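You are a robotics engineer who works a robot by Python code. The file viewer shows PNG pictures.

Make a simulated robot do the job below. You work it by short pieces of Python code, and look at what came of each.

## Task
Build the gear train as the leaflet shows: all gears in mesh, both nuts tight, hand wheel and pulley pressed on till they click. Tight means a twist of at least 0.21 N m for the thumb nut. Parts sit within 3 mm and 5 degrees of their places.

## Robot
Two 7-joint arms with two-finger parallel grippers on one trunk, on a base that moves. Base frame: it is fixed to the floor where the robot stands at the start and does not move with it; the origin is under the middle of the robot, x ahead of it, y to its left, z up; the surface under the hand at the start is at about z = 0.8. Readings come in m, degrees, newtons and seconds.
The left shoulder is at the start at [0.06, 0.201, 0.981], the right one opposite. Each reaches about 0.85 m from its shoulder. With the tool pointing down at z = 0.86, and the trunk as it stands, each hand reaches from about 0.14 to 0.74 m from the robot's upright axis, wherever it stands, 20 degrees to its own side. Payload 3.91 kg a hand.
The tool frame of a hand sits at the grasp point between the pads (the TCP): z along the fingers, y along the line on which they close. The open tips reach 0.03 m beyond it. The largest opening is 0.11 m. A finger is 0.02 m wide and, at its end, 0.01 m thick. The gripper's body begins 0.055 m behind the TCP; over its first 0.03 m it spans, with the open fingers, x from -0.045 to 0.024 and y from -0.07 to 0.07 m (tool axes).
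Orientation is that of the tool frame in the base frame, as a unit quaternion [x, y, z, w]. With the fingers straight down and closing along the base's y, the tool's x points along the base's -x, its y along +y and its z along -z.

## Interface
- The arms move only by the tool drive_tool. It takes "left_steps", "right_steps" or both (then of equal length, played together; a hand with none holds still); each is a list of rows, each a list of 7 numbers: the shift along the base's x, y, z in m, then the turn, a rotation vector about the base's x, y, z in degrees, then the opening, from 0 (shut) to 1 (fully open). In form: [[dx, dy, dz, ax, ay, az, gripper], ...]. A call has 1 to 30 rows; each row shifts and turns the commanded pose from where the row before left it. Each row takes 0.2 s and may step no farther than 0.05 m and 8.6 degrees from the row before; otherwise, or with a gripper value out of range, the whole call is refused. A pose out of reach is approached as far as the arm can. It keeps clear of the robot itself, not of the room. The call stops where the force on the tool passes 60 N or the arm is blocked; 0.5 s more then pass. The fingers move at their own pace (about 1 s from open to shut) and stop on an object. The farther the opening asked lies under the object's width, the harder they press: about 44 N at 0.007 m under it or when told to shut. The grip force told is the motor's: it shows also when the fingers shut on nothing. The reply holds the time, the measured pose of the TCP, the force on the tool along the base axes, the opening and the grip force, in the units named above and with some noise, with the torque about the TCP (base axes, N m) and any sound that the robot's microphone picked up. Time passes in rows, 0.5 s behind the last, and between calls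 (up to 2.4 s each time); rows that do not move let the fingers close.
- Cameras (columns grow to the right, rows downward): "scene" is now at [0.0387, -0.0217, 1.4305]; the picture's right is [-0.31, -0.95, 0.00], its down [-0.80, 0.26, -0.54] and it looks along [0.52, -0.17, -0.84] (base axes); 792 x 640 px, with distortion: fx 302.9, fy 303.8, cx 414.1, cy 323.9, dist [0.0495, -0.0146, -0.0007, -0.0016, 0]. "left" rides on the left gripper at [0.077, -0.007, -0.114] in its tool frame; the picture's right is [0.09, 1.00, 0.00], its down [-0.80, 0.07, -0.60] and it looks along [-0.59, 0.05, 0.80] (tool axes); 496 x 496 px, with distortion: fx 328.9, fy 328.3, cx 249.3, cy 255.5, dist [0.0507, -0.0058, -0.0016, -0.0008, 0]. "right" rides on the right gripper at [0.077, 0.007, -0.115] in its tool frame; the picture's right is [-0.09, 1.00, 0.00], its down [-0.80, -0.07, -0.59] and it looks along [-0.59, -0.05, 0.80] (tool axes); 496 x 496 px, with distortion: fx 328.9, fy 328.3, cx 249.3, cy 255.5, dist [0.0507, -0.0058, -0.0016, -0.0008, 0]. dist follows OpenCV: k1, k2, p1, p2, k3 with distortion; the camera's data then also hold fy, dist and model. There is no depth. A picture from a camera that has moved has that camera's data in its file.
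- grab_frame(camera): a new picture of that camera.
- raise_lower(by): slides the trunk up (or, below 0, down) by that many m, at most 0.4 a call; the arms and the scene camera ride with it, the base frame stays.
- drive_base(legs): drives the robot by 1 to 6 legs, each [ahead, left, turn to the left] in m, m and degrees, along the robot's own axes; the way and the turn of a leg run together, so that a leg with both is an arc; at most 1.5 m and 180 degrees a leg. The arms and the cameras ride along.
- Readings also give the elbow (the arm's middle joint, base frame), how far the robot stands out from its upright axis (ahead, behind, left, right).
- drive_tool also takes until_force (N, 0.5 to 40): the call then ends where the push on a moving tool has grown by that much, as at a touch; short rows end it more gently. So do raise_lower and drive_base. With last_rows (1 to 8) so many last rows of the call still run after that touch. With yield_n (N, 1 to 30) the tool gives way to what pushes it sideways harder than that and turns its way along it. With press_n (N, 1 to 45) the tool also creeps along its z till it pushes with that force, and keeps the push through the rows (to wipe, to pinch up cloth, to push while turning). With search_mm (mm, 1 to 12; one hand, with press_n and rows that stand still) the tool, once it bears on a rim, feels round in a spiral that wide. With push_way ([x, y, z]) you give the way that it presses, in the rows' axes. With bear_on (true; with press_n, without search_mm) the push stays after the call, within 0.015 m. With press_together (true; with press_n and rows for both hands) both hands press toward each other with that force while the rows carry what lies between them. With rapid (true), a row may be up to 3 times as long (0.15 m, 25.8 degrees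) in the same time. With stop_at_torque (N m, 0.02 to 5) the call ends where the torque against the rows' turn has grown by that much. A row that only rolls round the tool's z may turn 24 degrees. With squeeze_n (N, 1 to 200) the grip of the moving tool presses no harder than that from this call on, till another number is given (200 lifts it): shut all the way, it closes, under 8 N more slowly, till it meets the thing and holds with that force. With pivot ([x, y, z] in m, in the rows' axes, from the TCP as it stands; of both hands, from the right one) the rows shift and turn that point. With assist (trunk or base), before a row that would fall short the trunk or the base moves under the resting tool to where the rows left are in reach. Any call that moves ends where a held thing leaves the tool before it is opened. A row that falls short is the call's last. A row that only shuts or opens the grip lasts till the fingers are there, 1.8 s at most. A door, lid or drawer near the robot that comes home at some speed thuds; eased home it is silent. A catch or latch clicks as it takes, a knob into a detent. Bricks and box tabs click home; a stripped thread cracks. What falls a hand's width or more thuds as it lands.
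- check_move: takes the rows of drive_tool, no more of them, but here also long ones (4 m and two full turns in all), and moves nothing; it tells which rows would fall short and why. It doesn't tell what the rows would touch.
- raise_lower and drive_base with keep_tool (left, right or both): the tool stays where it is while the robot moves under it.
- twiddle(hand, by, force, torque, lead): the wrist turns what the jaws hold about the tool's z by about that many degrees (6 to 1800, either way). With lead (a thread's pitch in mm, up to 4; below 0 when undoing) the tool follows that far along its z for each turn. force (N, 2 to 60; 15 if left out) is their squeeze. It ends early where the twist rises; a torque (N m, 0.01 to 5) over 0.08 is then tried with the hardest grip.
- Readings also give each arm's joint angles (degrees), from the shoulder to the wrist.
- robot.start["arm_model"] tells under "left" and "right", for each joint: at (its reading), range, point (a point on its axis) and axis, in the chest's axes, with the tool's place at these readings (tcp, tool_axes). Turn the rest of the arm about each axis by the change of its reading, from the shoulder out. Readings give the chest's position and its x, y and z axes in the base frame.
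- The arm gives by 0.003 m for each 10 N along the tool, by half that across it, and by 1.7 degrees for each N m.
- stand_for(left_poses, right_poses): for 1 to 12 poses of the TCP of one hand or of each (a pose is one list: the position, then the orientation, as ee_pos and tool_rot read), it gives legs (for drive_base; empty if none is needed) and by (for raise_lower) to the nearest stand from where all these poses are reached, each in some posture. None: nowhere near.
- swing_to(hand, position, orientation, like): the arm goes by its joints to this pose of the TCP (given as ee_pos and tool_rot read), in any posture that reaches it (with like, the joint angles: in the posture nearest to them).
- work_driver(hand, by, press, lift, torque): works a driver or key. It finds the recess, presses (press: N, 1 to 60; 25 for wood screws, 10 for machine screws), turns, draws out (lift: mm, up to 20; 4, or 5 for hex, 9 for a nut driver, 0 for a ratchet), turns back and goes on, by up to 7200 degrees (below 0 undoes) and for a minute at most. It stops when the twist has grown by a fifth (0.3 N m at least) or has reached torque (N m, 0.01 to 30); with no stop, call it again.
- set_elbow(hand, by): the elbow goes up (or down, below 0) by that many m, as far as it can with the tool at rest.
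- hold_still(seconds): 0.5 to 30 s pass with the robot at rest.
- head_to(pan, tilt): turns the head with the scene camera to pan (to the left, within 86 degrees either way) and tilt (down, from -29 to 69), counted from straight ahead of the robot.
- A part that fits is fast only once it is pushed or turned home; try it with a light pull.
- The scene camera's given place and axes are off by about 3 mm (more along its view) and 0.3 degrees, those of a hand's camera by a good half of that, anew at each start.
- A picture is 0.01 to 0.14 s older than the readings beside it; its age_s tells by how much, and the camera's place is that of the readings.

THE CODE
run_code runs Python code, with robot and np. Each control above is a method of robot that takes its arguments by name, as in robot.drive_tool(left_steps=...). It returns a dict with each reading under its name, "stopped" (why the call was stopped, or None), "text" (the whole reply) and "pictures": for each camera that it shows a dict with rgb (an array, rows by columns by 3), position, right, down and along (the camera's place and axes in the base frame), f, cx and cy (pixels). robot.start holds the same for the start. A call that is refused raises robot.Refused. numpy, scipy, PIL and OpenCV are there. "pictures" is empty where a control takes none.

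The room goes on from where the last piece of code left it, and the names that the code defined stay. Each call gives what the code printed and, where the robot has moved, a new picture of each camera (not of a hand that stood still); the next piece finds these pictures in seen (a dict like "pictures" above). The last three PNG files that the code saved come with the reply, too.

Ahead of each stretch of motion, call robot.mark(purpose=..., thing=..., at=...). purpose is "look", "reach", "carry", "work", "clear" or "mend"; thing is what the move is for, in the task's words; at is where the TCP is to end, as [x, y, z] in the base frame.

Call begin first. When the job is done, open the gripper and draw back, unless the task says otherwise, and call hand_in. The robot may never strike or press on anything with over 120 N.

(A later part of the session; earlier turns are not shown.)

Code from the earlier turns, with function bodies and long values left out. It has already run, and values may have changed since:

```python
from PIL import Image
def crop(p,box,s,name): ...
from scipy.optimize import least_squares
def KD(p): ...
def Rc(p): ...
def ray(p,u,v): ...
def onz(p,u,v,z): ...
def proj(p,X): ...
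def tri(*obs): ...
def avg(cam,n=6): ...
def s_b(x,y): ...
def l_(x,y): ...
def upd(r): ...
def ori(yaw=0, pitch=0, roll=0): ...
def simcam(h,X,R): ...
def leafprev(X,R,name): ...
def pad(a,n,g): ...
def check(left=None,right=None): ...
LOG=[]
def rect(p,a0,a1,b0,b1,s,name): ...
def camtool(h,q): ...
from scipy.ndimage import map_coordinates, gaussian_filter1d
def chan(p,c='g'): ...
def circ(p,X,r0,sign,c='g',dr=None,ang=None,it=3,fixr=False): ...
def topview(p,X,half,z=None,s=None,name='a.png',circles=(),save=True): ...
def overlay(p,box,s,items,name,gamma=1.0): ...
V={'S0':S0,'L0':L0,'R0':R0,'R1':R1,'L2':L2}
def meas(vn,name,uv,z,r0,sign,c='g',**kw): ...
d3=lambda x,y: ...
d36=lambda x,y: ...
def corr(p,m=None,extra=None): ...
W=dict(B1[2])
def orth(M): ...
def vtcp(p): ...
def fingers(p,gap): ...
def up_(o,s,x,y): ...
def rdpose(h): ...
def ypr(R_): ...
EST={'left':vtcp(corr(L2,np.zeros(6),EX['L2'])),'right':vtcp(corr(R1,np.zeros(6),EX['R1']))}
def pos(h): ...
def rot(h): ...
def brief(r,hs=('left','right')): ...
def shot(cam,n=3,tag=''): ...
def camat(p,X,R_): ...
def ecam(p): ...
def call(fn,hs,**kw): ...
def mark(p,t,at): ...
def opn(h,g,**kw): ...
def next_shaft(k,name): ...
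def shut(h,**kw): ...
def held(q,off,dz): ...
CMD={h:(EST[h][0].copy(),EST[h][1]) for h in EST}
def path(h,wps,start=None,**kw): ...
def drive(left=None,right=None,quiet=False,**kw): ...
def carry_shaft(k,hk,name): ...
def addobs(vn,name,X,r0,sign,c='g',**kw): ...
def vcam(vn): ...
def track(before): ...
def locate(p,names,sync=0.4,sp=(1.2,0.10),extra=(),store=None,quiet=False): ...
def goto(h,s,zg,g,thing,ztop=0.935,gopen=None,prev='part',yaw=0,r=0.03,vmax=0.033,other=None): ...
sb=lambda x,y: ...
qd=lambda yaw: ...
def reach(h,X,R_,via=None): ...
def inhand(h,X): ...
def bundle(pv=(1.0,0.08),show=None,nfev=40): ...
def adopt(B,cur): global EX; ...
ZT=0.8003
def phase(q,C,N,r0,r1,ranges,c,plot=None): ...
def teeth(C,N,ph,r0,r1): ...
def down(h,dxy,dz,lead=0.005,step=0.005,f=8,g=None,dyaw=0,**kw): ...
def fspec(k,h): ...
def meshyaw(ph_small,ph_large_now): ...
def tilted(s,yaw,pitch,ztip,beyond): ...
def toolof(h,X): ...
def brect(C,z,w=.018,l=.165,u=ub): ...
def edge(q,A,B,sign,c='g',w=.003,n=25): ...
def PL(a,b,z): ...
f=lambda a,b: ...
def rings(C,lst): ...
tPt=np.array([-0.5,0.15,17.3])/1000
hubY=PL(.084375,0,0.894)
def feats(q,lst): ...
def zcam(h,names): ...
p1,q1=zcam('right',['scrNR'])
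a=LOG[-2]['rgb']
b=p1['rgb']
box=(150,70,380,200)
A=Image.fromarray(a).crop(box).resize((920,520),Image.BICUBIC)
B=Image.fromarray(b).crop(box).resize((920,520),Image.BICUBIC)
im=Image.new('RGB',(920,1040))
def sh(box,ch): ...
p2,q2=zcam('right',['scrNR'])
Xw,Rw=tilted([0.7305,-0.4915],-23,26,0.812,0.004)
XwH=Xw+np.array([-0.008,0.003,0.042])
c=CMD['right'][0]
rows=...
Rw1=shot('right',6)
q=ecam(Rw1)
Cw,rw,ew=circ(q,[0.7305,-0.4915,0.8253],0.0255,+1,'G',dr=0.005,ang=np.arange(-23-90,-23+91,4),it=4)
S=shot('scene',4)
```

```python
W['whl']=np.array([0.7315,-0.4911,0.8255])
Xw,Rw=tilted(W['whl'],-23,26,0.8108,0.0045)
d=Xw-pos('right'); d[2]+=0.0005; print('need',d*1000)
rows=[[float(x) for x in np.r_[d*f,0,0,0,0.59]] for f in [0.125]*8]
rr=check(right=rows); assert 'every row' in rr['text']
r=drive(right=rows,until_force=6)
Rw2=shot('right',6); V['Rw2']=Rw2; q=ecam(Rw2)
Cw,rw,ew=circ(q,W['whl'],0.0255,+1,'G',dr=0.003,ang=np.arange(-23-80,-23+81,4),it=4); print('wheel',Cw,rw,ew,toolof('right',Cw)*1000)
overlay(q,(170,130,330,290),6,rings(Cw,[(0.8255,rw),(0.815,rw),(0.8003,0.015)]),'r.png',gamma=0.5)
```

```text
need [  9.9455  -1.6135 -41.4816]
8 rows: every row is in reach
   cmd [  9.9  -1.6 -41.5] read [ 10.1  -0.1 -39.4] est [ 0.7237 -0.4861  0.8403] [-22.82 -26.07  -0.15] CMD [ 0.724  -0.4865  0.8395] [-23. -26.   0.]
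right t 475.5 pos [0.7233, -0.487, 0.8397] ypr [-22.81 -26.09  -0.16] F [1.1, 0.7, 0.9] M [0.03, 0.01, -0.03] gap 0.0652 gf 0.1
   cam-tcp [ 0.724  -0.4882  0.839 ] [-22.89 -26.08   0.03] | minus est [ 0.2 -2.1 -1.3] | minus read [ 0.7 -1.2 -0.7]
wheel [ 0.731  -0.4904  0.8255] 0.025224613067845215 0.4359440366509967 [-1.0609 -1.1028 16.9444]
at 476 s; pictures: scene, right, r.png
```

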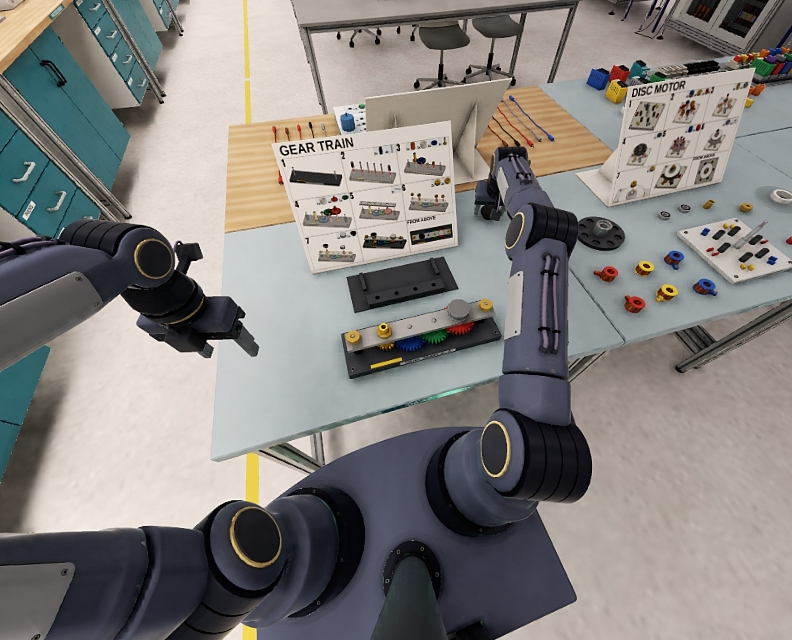

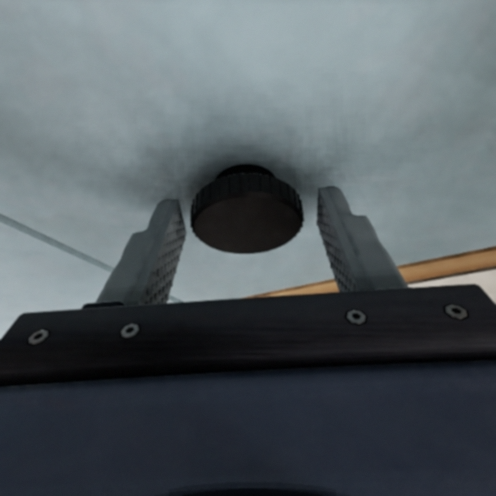

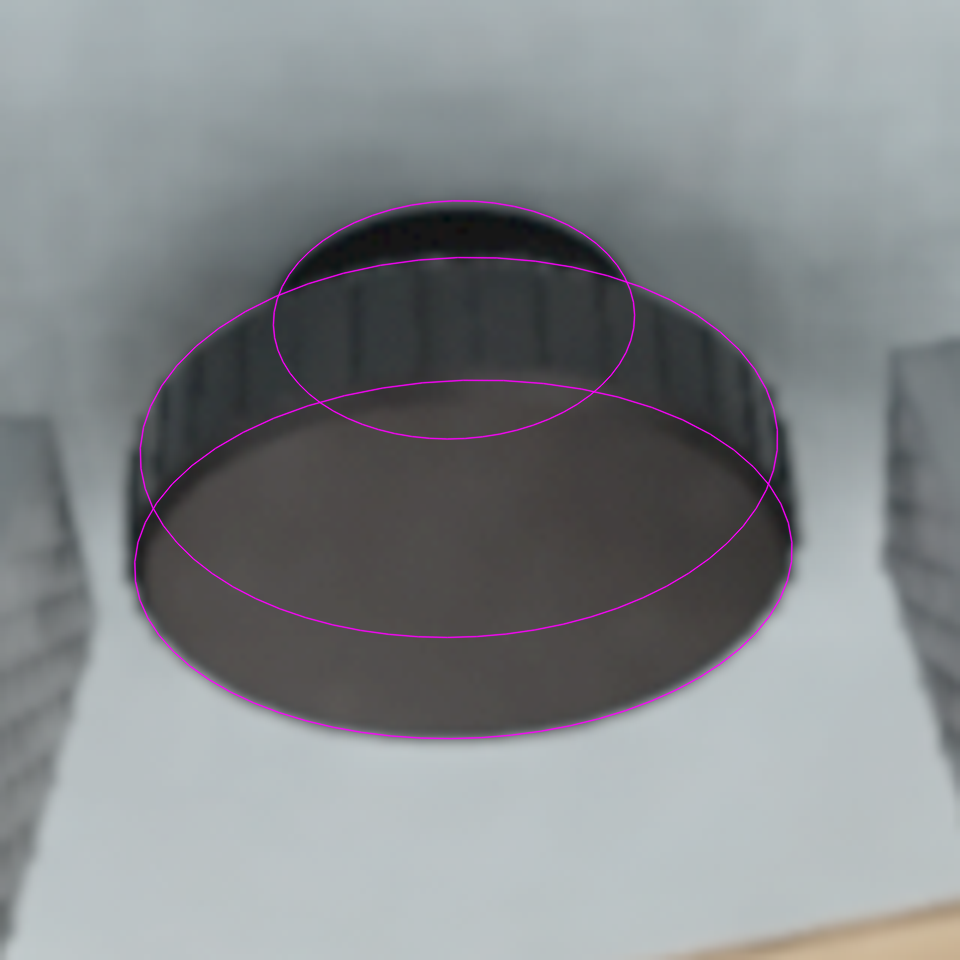

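```python
e0=EST['right']
shut('right')
Rw3=shot('right',6); Rw3['est']=e0; EST['right']=e0; V['Rw3']=Rw3; q=ecam(Rw3)
for nm,qq in (('hover',vcam('Rw1')),('open',vcam('Rw2')),('shut',q)):
    Cw,rw,ew=circ(qq,W['whl'],0.025,+1,'G',dr=0.003,ang=np.arange(-23-60,-23+61,3),it=4)
    Ch,rh,eh=circ(qq,[Cw[0],Cw[1],0.8003],0.0145,+1,'G',dr=0.003,ang=np.arange(157-45,157+46,3),it=4)
    Ch2,rh2,eh2=circ(qq,[Cw[0],Cw[1],0.8003],0.0145,+1,'G',dr=0.003,ang=np.arange(157-45,157+46,3),it=4,fixr=True)
    print(nm,'top',Cw,round(rw*1000,2),round(ew,2),'hub',Ch,round(rh*1000,2),round(eh,2),Ch2)
print(toolof('right',Cw)*1000,toolof('right',Ch2)*1000)
overlay(q,(170,130,330,290),6,rings(Cw,[(0.8255,rw),(0.815,0.0255),(0.8003,0.0145)]),'r.png',gamma=0.5)
```

```text
right t 476.8 pos [0.7235, -0.487, 0.8393] ypr [-22.96 -26.06  -0.01] F [0.0, 0.03, 0.24] M [0.01, 0.0, 0.0] gap 0.05 gf 43.8
   cam-tcp [ 0.7242 -0.4881  0.8386] [-22.91 -26.09   0.06] | minus est [ 0.3 -2.  -1.3] | minus read [ 0.7 -1.1 -0.7]
hover top [ 0.7319 -0.4911  0.8255] 25.02 0.49 hub [ 0.7358 -0.492   0.8003] 18.51 0.48 [ 0.7314 -0.4907  0.8003]
open top [ 0.7327 -0.4913  0.8255] 23.68 0.46 hub [ 0.7321 -0.4907  0.8003] 15.68 0.43 [ 0.7309 -0.4903  0.8003]
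shut top [ 0.7331 -0.49    0.8255] 24.89 0.46 hub [ 0.7341 -0.4903  0.8003] 16.1 0.42 [ 0.7323 -0.4904  0.8003]
[-2.6093  0.1199 17.6989] [ 8.9807 -0.488  40.0845]
at 477 s; pictures: scene, right, r.png
```

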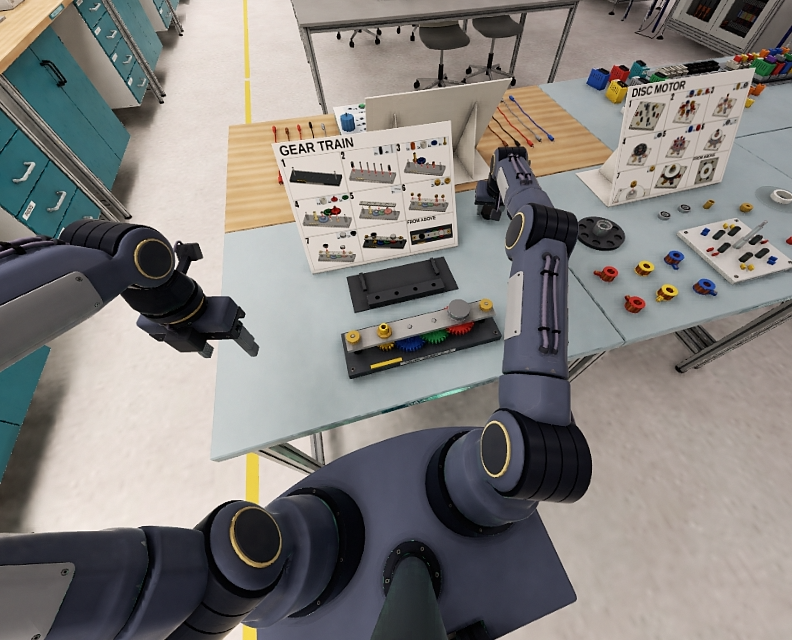

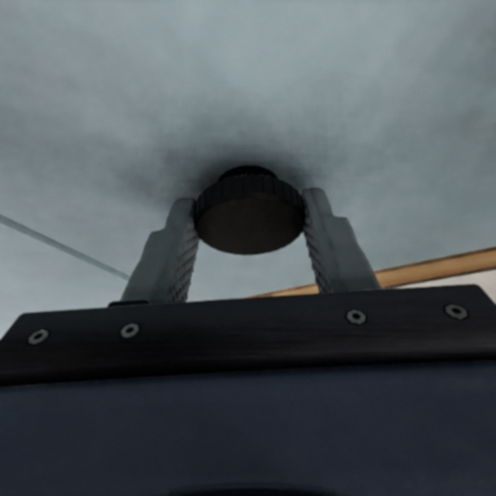

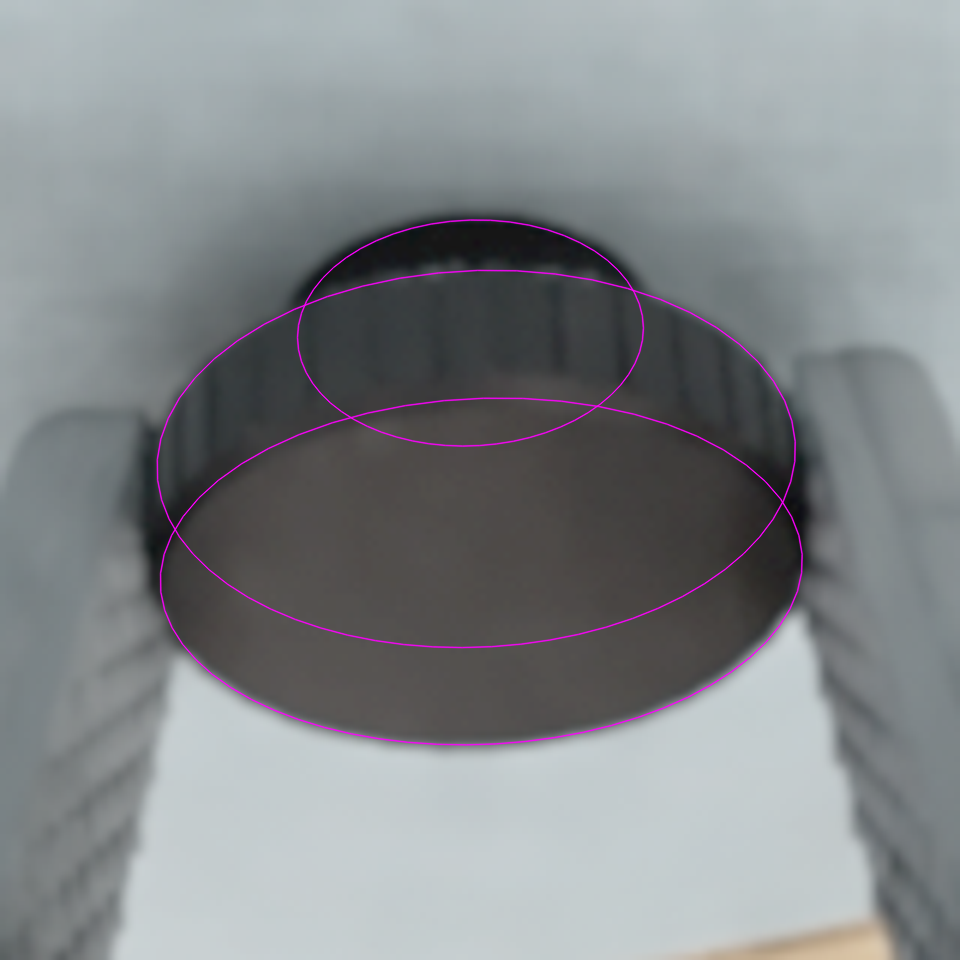

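```python
def outline(p,cen,angs,rmin,rmax):
    I=(p['rgb'].astype(float)/255).mean(2)**2.2; out=[]
    for a in angs:
        u=np.array([np.cos(np.radians(a)),np.sin(np.radians(a))]); rs=np.arange(rmin,rmax,0.1)
        v=map_coordinates(I,[cen[1]+rs*u[1],cen[0]+rs*u[0]],order=3)
        g=gaussian_filter1d(v,4,order=1); j=int(g.argmax())
        out.append(cen+rs[j]*u)
    return np.array(out)
from scipy.spatial import ConvexHull
th=np.linspace(0,2*np.pi,181)[:-1]; CU=np.c_[np.cos(th),np.sin(th),0*th]
def sdist(P,H):
    eq=ConvexHull(H).equations; return (P@eq[:,:2].T+eq[:,2]).max(1)
def wheel_res(q,P,x,y,dz,H,zb,ch,rh,R0):
    c=lambda z,r: np.array([x,y,ZT+dz+z])+r*CU
    disc=proj(q,np.r_[c(H,R0-ch),c(H-ch,R0),c(zb,R0)]); hub=proj(q,np.r_[c(0,rh),c(zb,rh)])
    return np.minimum(sdist(P,disc),sdist(P,hub))
qs=[vcam('Rw1'),vcam('Rw2'),vcam('Rw3')]
cens=[np.array([252.5,165.]),np.array([247.,212.]),np.array([249.5,213.])]
angs=[np.arange(0,360,3),np.arange(0,360,3),np.r_[np.arange(28,150,3),np.arange(215,322,3)]]
Ps=[outline(qq,c_,a_,30,62) for qq,c_,a_ in zip(qs,cens,angs)]
for R0 in (0.0255,0.02575,0.026):
    def f(v):
        v=v/1000; res=[wheel_res(qq,P,v[3*i],v[3*i+1],v[3*i+2],v[9],v[10],v[11],v[12],R0)/0.4 for i,(qq,P) in enumerate(zip(qs,Ps))]
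        return np.r_[np.concatenate(res),(v[8]-v[5])*1000/0.15,(v[11]*1000-1)/0.3]
    s=least_squares(f,np.array([731.5,-491,0,731.5,-491,0,732.5,-490,0,25,14.5,1,15.]),loss='soft_l1',diff_step=None,x_scale=1)
    print(R0,np.round(s.x,2),np.sqrt(np.mean(s.fun**2))*0.4)
    v=s.x/1000; print('   bottom in tool',toolof('right',[v[6],v[7],ZT+v[8]])*1000)
    if R0==0.02575: vW=v.copy()
v=vW
ims=[overlay(qq,(c_[0].astype(int)-70,c_[1].astype(int)-60,c_[0].astype(int)+70,c_[1].astype(int)+50),4,rings([v[3*i],v[3*i+1]],[(ZT+v[3*i+2]+v[9],0.02575-v[11]),(ZT+v[3*i+2]+v[10],0.02575),(ZT+v[3*i+2],v[12])]),None,gamma=0.5) for i,(qq,c_) in enumerate(zip(qs,cens))]
Image.fromarray(np.concatenate(ims,1)).save('r.png')
```

```text
0.0255 [ 728.29 -489.47    5.32  727.51 -488.74    4.49  728.32 -487.86    4.99   24.28   14.3     1.82   15.86] 2.6372677012704546
   bottom in tool [10.9657  0.2402 33.5562]
0.02575 [ 729.5  -490.03    3.93  728.61 -489.29    3.48  729.43 -488.41    3.98   24.52   14.44    1.84   16.02] 2.6373064519298346
   bottom in tool [10.2976  0.1755 35.0068]
0.026 [ 730.71 -490.59    2.54  729.72 -489.84    2.47  730.54 -488.95    2.97   24.76   14.58    1.86   16.17] 2.6373456209767965
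   bottom in tool [ 9.6294  0.1109 36.4574]
at 477 s; pictures: r.png
```

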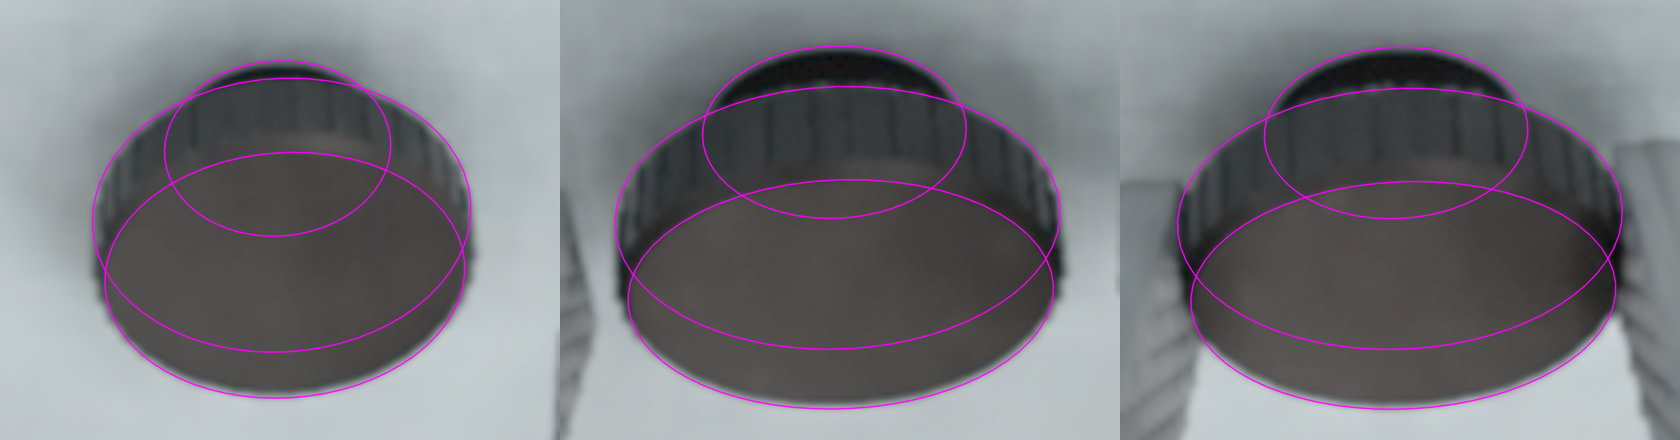

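```python
def outline(p,cen,angs,rmin,rmax):
    I=(p['rgb'].astype(float)/255).mean(2); out=[]
    for a in angs:
        u=np.array([np.cos(np.radians(a)),np.sin(np.radians(a))]); rs=np.arange(rmin,rmax,0.1)
        v=map_coordinates(I,[cen[1]+rs*u[1],cen[0]+rs*u[0]],order=3)
        g=gaussian_filter1d(v,4,order=1); j=int(g.argmax())
        out.append(cen+rs[j]*u)
    return np.array(out)
Ps=[outline(qq,c_,a_,30,62) for qq,c_,a_ in zip(qs,cens,angs)]
v=vW
Ps=[P[np.abs(wheel_res(qq,P,v[3*i],v[3*i+1],v[3*i+2],v[9],v[10],v[11],v[12],0.02575))<2.0] for i,(qq,P) in enumerate(zip(qs,Ps))]
print([len(P) for P in Ps])
for R0 in (0.0255,0.02575,0.026,0.02625):
    def f(v):
        v=v/1000; res=[wheel_res(qq,P,v[3*i],v[3*i+1],v[3*i+2],v[9],v[10],v[11],v[12],R0)/0.4 for i,(qq,P) in enumerate(zip(qs,Ps))]
        return np.r_[np.concatenate(res),(v[8]-v[5])*1000/0.15,(v[11]*1000-1)/0.3]
    s=least_squares(f,np.array([731.5,-491,0,731.5,-491,0,732.5,-490,0,25,14.5,1,15.]),loss='soft_l1')
    print(R0,np.round(s.x,2),round(np.sqrt(np.mean(s.fun**2))*0.4,2))
    v=s.x/1000; print('   bottom in tool',toolof('right',[v[6],v[7],ZT+v[8]])*1000)
    if R0==0.026: vW2=v.copy()
v=vW2
ims=[overlay(qq,(c_[0].astype(int)-70,c_[1].astype(int)-60,c_[0].astype(int)+70,c_[1].astype(int)+50),4,rings([v[3*i],v[3*i+1]],[(ZT+v[3*i+2]+v[9],0.026-v[11]),(ZT+v[3*i+2]+v[10],0.026),(ZT+v[3*i+2],v[12])]),None,gamma=0.8) for i,(qq,c_) in enumerate(zip(qs,cens))]
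Image.fromarray(np.concatenate(ims,1)).save('r.png')
```

```text
[120, 119, 77]
0.0255 [ 729.65 -490.11    3.73  728.67 -489.31    3.43  729.42 -488.35    3.98   24.32   14.43    1.81   15.55] 0.22
   bottom in tool [10.3272  0.2269 34.9938]
0.02575 [ 730.88 -490.67    2.32  729.78 -489.86    2.41  730.54 -488.9     2.96   24.56   14.57    1.83   15.7 ] 0.22
   bottom in tool [ 9.6529  0.1621 36.4585]
0.026 [ 732.1  -491.24    0.91  730.9  -490.42    1.39  731.67 -489.44    1.94   24.8    14.71    1.84   15.86] 0.22
   bottom in tool [ 8.9785  0.0973 37.9232]
0.02625 [ 733.33 -491.8    -0.5   732.02 -490.98    0.36  732.79 -489.99    0.92   25.03   14.86    1.86   16.01] 0.22
   bottom in tool [ 8.3041  0.0325 39.3879]
at 477 s; pictures: r.png
```

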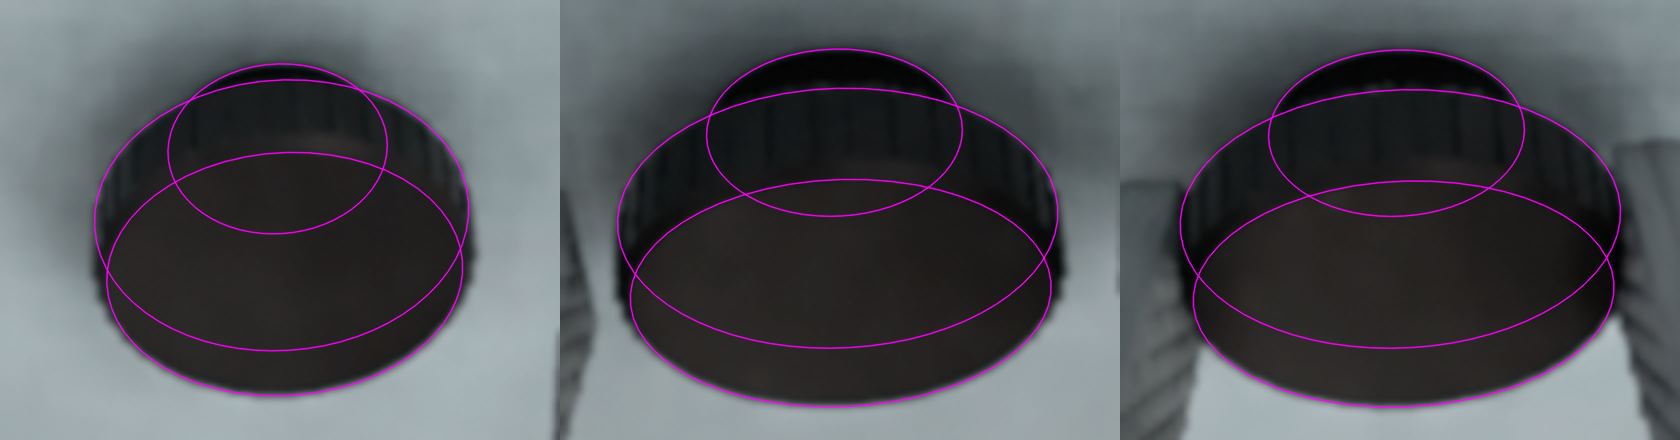

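```python
tWb=np.array([8.65,0.07,38.65])/1000; RW=Rw3['est'][1]; tWt=tWb+RW.inv().apply([0,0,0.025]); print(tWt*1000, ypr(RW))
Rh=ori(15,26)
Xh=hubY+[0,0,0.009]-Rh.apply(tWb); print(Xh)
c=CMD['right'][0]
rows=path('right',[([c[0]-0.012,c[1]+0.003,0.885],None,0),([0.56,-0.41,0.972],ori(-17,26),0),([Xh[0]+0.006,Xh[1]-0.012,0.968],Rh,0),(Xh,Rh,0)],r=0.04,vmax=0.035)
print(np.round(np.array(rows)[:,:6],4)); rr=check(right=rows)
print(np.round(c+np.cumsum(np.array(rows)[:,:3],0),3))
```

```text
[-2.3383  0.0108 16.1944] [-22.82 -26.07  -0.15]
[ 0.3701 -0.0685  0.9415]
[[-0.0042  0.0011  0.016   0.      0.      0.    ]
 [-0.0098  0.0033  0.0248  0.      0.      0.    ]
 [-0.0227  0.0105  0.0188  0.     -0.      0.9747]
 [-0.0266  0.0129  0.0152 -0.     -0.      1.0487]
 [-0.0266  0.0129  0.0152  0.      0.      1.0487]
 [-0.0266  0.0129  0.0152  0.     -0.      1.0487]
 [-0.0262  0.0134  0.0147  0.      0.      1.0487]
 [-0.0226  0.019   0.0093 -0.     -0.      1.4164]
 [-0.0183  0.0257  0.0029 -0.     -0.      2.8158]
 [-0.0162  0.029  -0.0004  0.      0.      2.8158]
 [-0.0162  0.029  -0.0004  0.     -0.      2.8158]
 [-0.0162  0.029  -0.0004 -0.      0.      2.8158]
 [-0.0162  0.029  -0.0004  0.     -0.      2.8158]
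 [-0.0162  0.029  -0.0004  0.     -0.      2.8158]
 [-0.0162  0.029  -0.0004 -0.      0.      2.8158]
 [-0.0162  0.029  -0.0004  0.      0.      2.8158]
 [-0.0162  0.029  -0.0004  0.     -0.      2.8158]
 [-0.0162  0.029  -0.0004 -0.      0.      2.8158]
 [-0.0157  0.0283 -0.0017  0.     -0.      2.8158]
 [-0.0066  0.0126 -0.0148 -0.     -0.      0.44  ]
 [-0.0023  0.0047 -0.0104  0.      0.      0.    ]]
21 rows: every row is in reach
[[ 0.72  -0.485  0.856]
 [ 0.71  -0.482  0.88 ]
 [ 0.687 -0.472  0.899]
 [ 0.661 -0.459  0.914]
 [ 0.634 -0.446  0.93 ]
 [ 0.608 -0.433  0.945]
 [ 0.581 -0.42   0.959]
 [ 0.559 -0.401  0.969]
 [ 0.54  -0.375  0.972]
 [ 0.524 -0.346  0.971]
 [ 0.508 -0.317  0.971]
 [ 0.492 -0.288  0.971]
 [ 0.476 -0.259  0.97 ]
 [ 0.46  -0.23   0.97 ]
 [ 0.443 -0.201  0.969]
 [ 0.427 -0.172  0.969]
 [ 0.411 -0.143  0.969]
 [ 0.395 -0.114  0.968]
 [ 0.379 -0.086  0.967]
 [ 0.372 -0.073  0.952]
 [ 0.37  -0.069  0.942]]
at 477 s; pictures: scene
```

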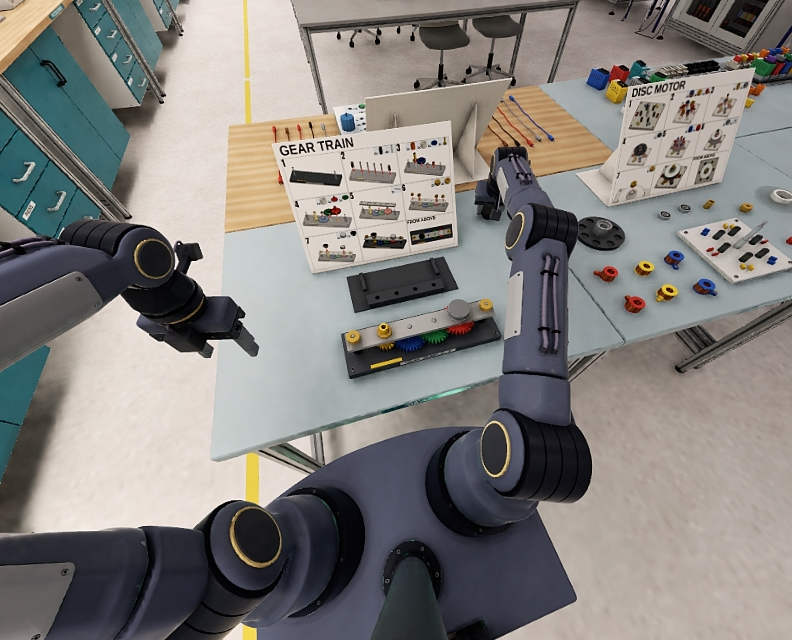

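```python
mark('carry','hand wheel',Xh-[0,0,0.023])
r=drive(right=rows)
Rw4=shot('right',6)
q=locate(Rw4,['scrNL','shp2','studL'],sync=None,store='Rw4')
X,R_=q['tool']; Ct=X+R_.apply(tWt); Cb=X+R_.apply(tWb); print('top',Ct,'bottom',Cb,'off',(hubY-Cb)*1000,'axis',(Ct-Cb)/0.025)
def wrings(q):
    X,R_=q['tool']; Ct=X+R_.apply(tWt); Cb=X+R_.apply(tWb)
    return rings(Ct,[(Ct[2],0.0243),(Ct[2]-0.0102,0.0261)])+rings(Cb,[(Cb[2],0.016)])
overlay(q,(40,10,460,290),2.4,wrings(q)+rings(hubY,[(0.894,0.009),(0.877,0.0157),(0.869,0.0157)])+rings(W['studL'],[(0.8864,0.0028),(0.8856,0.014)])+rings(W['shp2'],[(0.8695,0.005)])+rings(W['scrNL'],[(0.8232,0.0024)]),'r.png',gamma=0.8)
```

```text
cmd [-353.9  418.   102. ] read [-353.3  417.8  102.9] est [ 0.3707 -0.0682  0.9427] [ 15.08 -25.8    0.18] CMD [ 0.3701 -0.0685  0.9415] [ 15. -26.   0.]
right t 482.1 pos [0.3702, -0.0692, 0.9422] ypr [ 15.05 -25.8    0.21] F [0.3, 0.5, -0.1] M [-0.02, 0.0, 0.0] gap 0.05 gf 43.9
   cam-tcp [ 0.37   -0.0711  0.9399] [ 14.97 -25.82   0.28] | minus est [-0.6 -2.9 -2.8] | minus read [-0.2 -1.9 -2.3]
    rejected shp2 4.48 0.06
    rejected studL 2.97 0.05
     scrNL r2.25 f0.06 [-0.03 -0.01]
    pose corr [ 0.08 -0.82 -0.44 -0.02 -0.    0.  ] -> [ 0.3707 -0.069   0.9423] [ 15.09 -25.8    0.17]
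top [ 0.3796 -0.0666  0.9287] bottom [ 0.3794 -0.0665  0.9037] off [-0.4913  0.3753 -9.7212] axis [ 0.0059 -0.0035  1.    ]
at 482 s; pictures: scene, right, r.png
```

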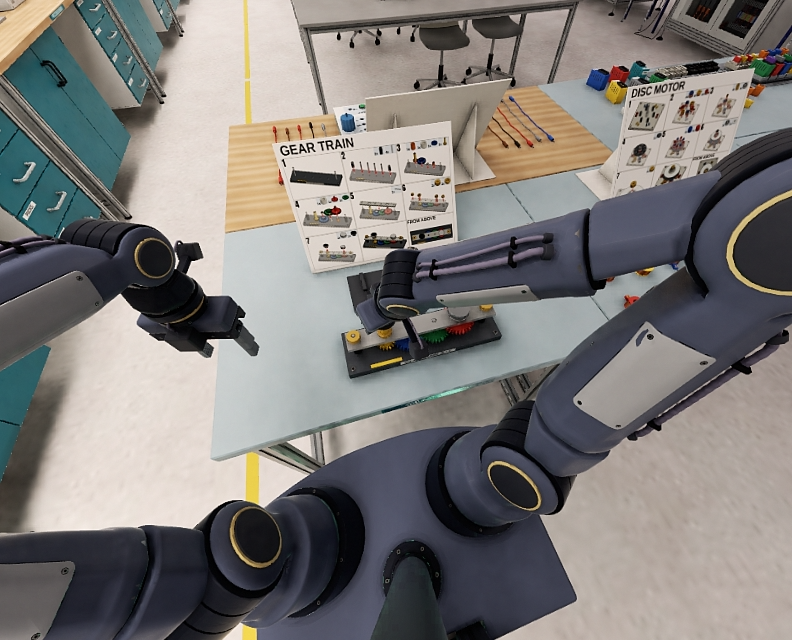

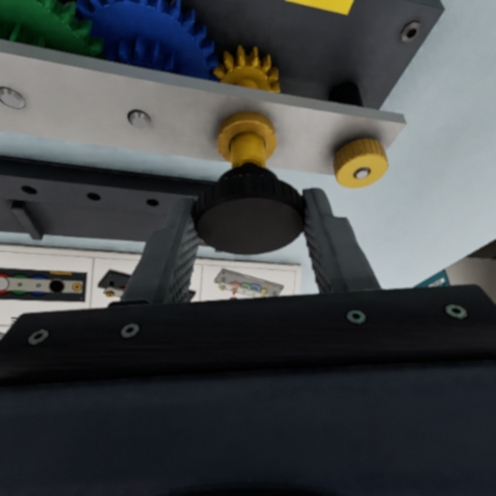

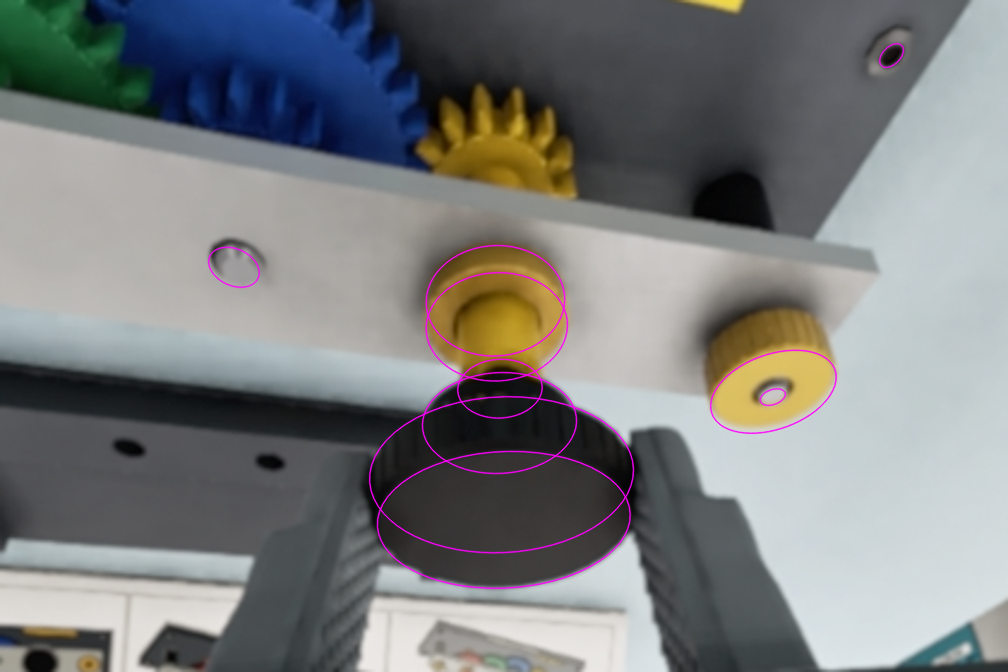

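```python
ex=[]
for k,r0,sg,cc,dr in [('shp2',0.0040,-1,'g',.0012),('shp3',0.0040,-1,'g',.0012),('studL',0.003,-1,'g',.0008)]:
    C,r_,e_=circ(q,W[k],r0,sg,cc,dr=dr,it=4); print(k,np.round((C-W[k])*1000,2),round(r_*1000,2),round(e_,2)); ex.append((k,W[k],proj(q,C)))
q=locate(Rw4,['scrNL'],extra=[ex[0],ex[2]],sync=None,sp=(2,0.1))
X,R_=q['tool']; Ct=X+R_.apply(tWt); Cb=X+R_.apply(tWb); print('bottom',Cb,'off',(hubY-Cb)*1000)
Cn,rn,en=circ(q,[0.381,-0.0004,0.8854],0.014,-1,'y',dr=0.002,ang=np.arange(15-60,15+100,4),fixr=True); print('nut',Cn,en)
Cu,ru,eu=circ(q,[hubY[0],hubY[1],0.869],0.0157,-1,'y',dr=0.002,ang=np.arange(195-75,195+76,4),fixr=True); print('bush bottom',(Cu-hubY)*1000,eu)
Cu,ru,eu=circ(q,[hubY[0],hubY[1],0.877],0.0157,-1,'y',dr=0.002,ang=np.r_[np.arange(15+50,15+85,3),np.arange(15-85,15-50,3)],fixr=True); print('bush top',(Cu-hubY)*1000,eu)
Ch,rh,eh=circ(q,Cb,0.016,+1,'g',dr=0.002,ang=np.r_[np.arange(195-55,195-32,2),np.arange(195+32,195+55,2),np.arange(195-25,195+26,3)],fixr=True); print('wheel hub seen',(Ch-Cb)*1000,eh)
overlay(q,(195,100,305,210),9,wrings(q)+rings(hubY,[(0.894,0.009),(0.877,0.009),(0.877,0.0157),(0.869,0.0157)]),'r.png',gamma=0.7)
```

```text
shp2 [-1.31  0.97  0.  ] 4.41 0.08
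shp3 [0.05 1.54 0.  ] 3.68 0.23
studL [-0.83 -0.39  0.  ] 2.97 0.05
     scrNL r2.26 f0.06 [-0.01 -0.14] | shp2 r0.00 f0.00 [-0.01  0.27] | studL r0.00 f0.00 [-0.01 -0.12]
    pose corr [-0.27 -1.37  1.07 -0.1   0.01  0.13] -> [ 0.3704 -0.0696  0.9438] [ 15.25 -25.76   0.08]
bottom [ 0.379  -0.0671  0.9052] off [ -0.1273   0.9623 -11.2233]
nut [ 0.3801 -0.001   0.8854] 0.1304616822689961
bush bottom [  0.3146  -0.5352 -25.    ] 0.10878191100531613
bush top [ -1.1641  -0.7457 -17.    ] 0.08788816272410108
wheel hub seen [0.2318 0.0803 0.    ] 0.11447678973622555
at 482 s; pictures: r.png
```

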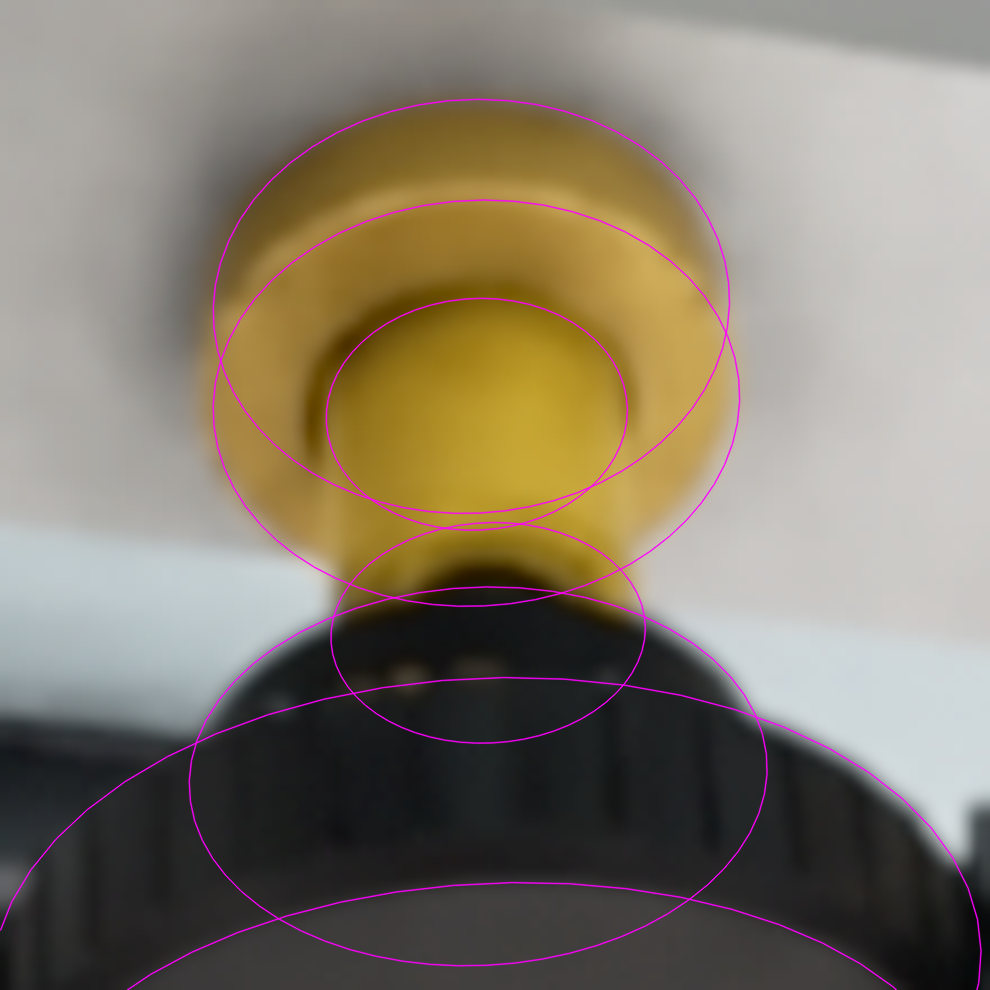

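```python
EST['right']=Rw4['est']; z0=pos('right')[2]
r=down('right',(-0.0004,0.0006),0.029,lead=0.006,step=0.003,f=7)
Rw5=shot('right',6)
q=locate(Rw5,['scrNL'],sync=None)
X,R_=q['tool']; Ct=X+R_.apply(tWt); Cb=X+R_.apply(tWb); print('top',Ct,'bottom',Cb,'off',(hubY-Cb)*1000)
overlay(q,(40,10,460,290),2.4,wrings(q)+rings(hubY,[(0.877,0.0157),(0.869,0.0157)])+rings(W['studL'],[(0.8864,0.0028),(0.8856,0.014)])+rings(W['shp2'],[(0.8695,0.005)])+rings(W['scrNL'],[(0.8232,0.0024)]),'r.png',gamma=0.8)
```

```text
cmd [ -0.4   0.6 -29. ] read [ -0.2   0.5 -25.6] est [ 0.3703 -0.0687  0.9179] [ 15.38 -26.22  -0.11] CMD [ 0.3697 -0.0679  0.9179] [ 15. -26.   0.]
STOPPED: stopped in row 10 (right hand): the force on the tool changed by as much as was asked; the commanded pose now lies on the row's line, as far along as the tool got
right t 484.8 pos [0.37, -0.0687, 0.9166] ypr [ 15.23 -26.25  -0.01] F [0.8, -0.8, -0.9] M [0.06, -0.05, 0.02] gap 0.05 gf 44.3
  | heard: snap
  | stopped in row 10 (right hand): the force on the tool changed by as much as was asked; the commanded pose now lies on the row's line, as far along as the tool got
   cam-tcp [ 0.3688 -0.0695  0.9158] [ 15.21 -26.15   0.07] | minus est [-1.5 -0.8 -2.1] | minus read [-1.2 -0.8 -0.8]
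     scrNL r2.22 f0.05 [ 0.01 -0.02]
    pose corr [-0.81  0.3  -0.22  0.    0.01  0.01] -> [ 0.3695 -0.0684  0.9177] [ 15.39 -26.22  -0.11]
top [ 0.3784 -0.066   0.9042] bottom [ 0.3784 -0.0659  0.8792] off [ 0.4804 -0.1852 14.8316]
at 485 s; pictures: scene, right, r.png
```

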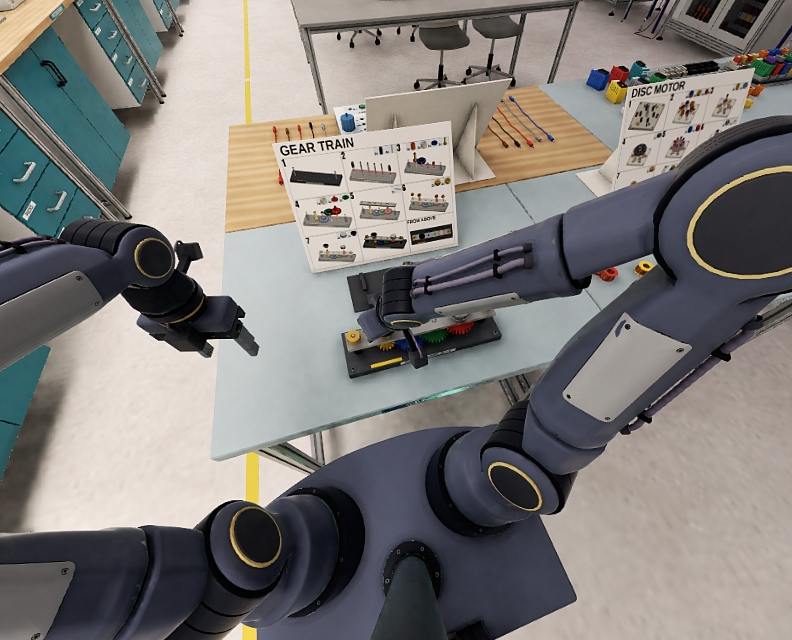

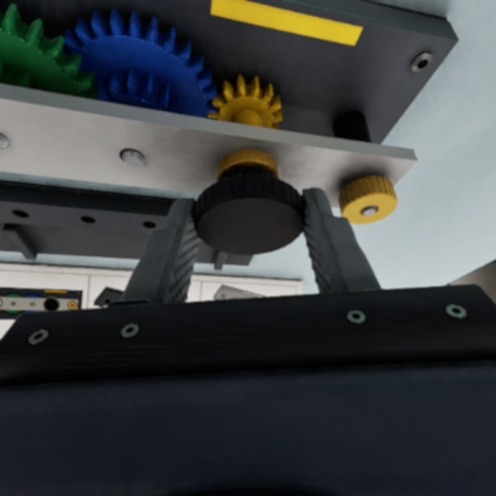

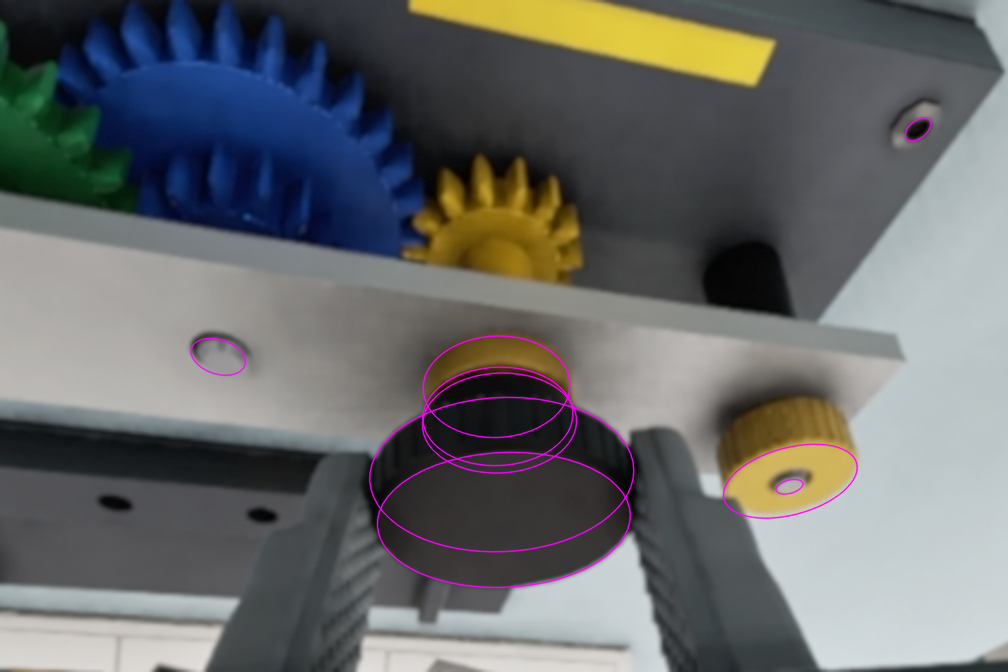

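```python
EST['right']=Rw5['est']
mark('work','hand wheel',pos('right'))
r=drive(right=[[0,0,-0.001,0,0,0,0]]*9,until_force=17)
pa,qa=zcam('right',['scrNL']); EST['right']=pa['est']
r=drive(right=[[0,0,0.0006,0,0,0,0]]*7,until_force=4)
pb,qb=zcam('right',['scrNL']); EST['right']=pb['est']
a=pa['rgb']; b=pb['rgb']
print('pinion teeth',sh((225,72,285,105),lambda z:z[...,0]-z[...,2]))
print('blue teeth',sh((90,5,190,50),lambda z:z[...,2]-z[...,0]))
print('shaft',sh((115,142,150,172),lambda z:z.mean(2)))
box=(150,50,380,200)
A=Image.fromarray(a).crop(box).resize((920,600),Image.BICUBIC); B=Image.fromarray(b).crop(box).resize((920,600),Image.BICUBIC)
im=Image.new('RGB',(920,1200)); im.paste(A,(0,0)); im.paste(B,(0,600)); im.save('cmp.png')
```

```text
cmd [ 0.  0. -9.] read [-0.1  0.1 -0.3] est [ 0.3694 -0.0683  0.9174] [ 15.72 -26.16  -0.53] CMD [ 0.3697 -0.0679  0.9174] [ 15. -26.   0.]
STOPPED: stopped in row 8 (right hand): the force on the tool changed by as much as was asked; the commanded pose now lies on the row's line, as far along as the tool got
right t 486.8 pos [0.3699, -0.0686, 0.9163] ypr [ 15.56 -26.2   -0.44] F [0.3, -1.1, 1.7] M [0.0, -0.08, -0.03] gap 0.05 gf 43.6
  | stopped in row 8 (right hand): the force on the tool changed by as much as was asked; the commanded pose now lies on the row's line, as far along as the tool got
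   cam-tcp [ 0.3689 -0.0689  0.9165] [ 15.39 -26.31  -0.39] | minus est [-0.4 -0.6 -0.9] | minus read [-1.  -0.3  0.2]
     scrNL r2.22 f0.07 [0.02 0.03]
    pose corr [ 0.55  0.84  0.89  0.02 -0.   -0.01] -> [ 0.3699 -0.0674  0.9182] [ 15.7  -26.17  -0.51]
   cmd [0.  0.  4.2] read [0.3 0.7 3.1] est [ 0.3702 -0.0667  0.9213] [ 15.28 -26.06  -0.28] CMD [ 0.3697 -0.0679  0.9216] [ 15. -26.   0.]
right t 488.4 pos [0.3702, -0.0679, 0.9194] ypr [ 15.14 -26.09  -0.21] F [0.9, -0.7, -2.4] M [-0.02, -0.14, 0.0] gap 0.05 gf 43.7
   cam-tcp [ 0.3705 -0.0702  0.9201] [ 15.14 -26.15  -0.16] | minus est [ 0.3 -3.4 -1.2] | minus read [ 0.3 -2.3  0.7]
     scrNL r2.24 f0.08 [-0.01 -0.03]
    pose corr [-0.57 -0.55 -0.68 -0.01  0.    0.01] -> [ 0.3697 -0.0673  0.9206] [ 15.29 -26.05  -0.29]
pinion teeth [-0.0897 -0.3472]
blue teeth [ 1.2861 -3.3067]
shaft [ 2.208 -4.466]
at 488 s; pictures: scene, right, cmp.png
```

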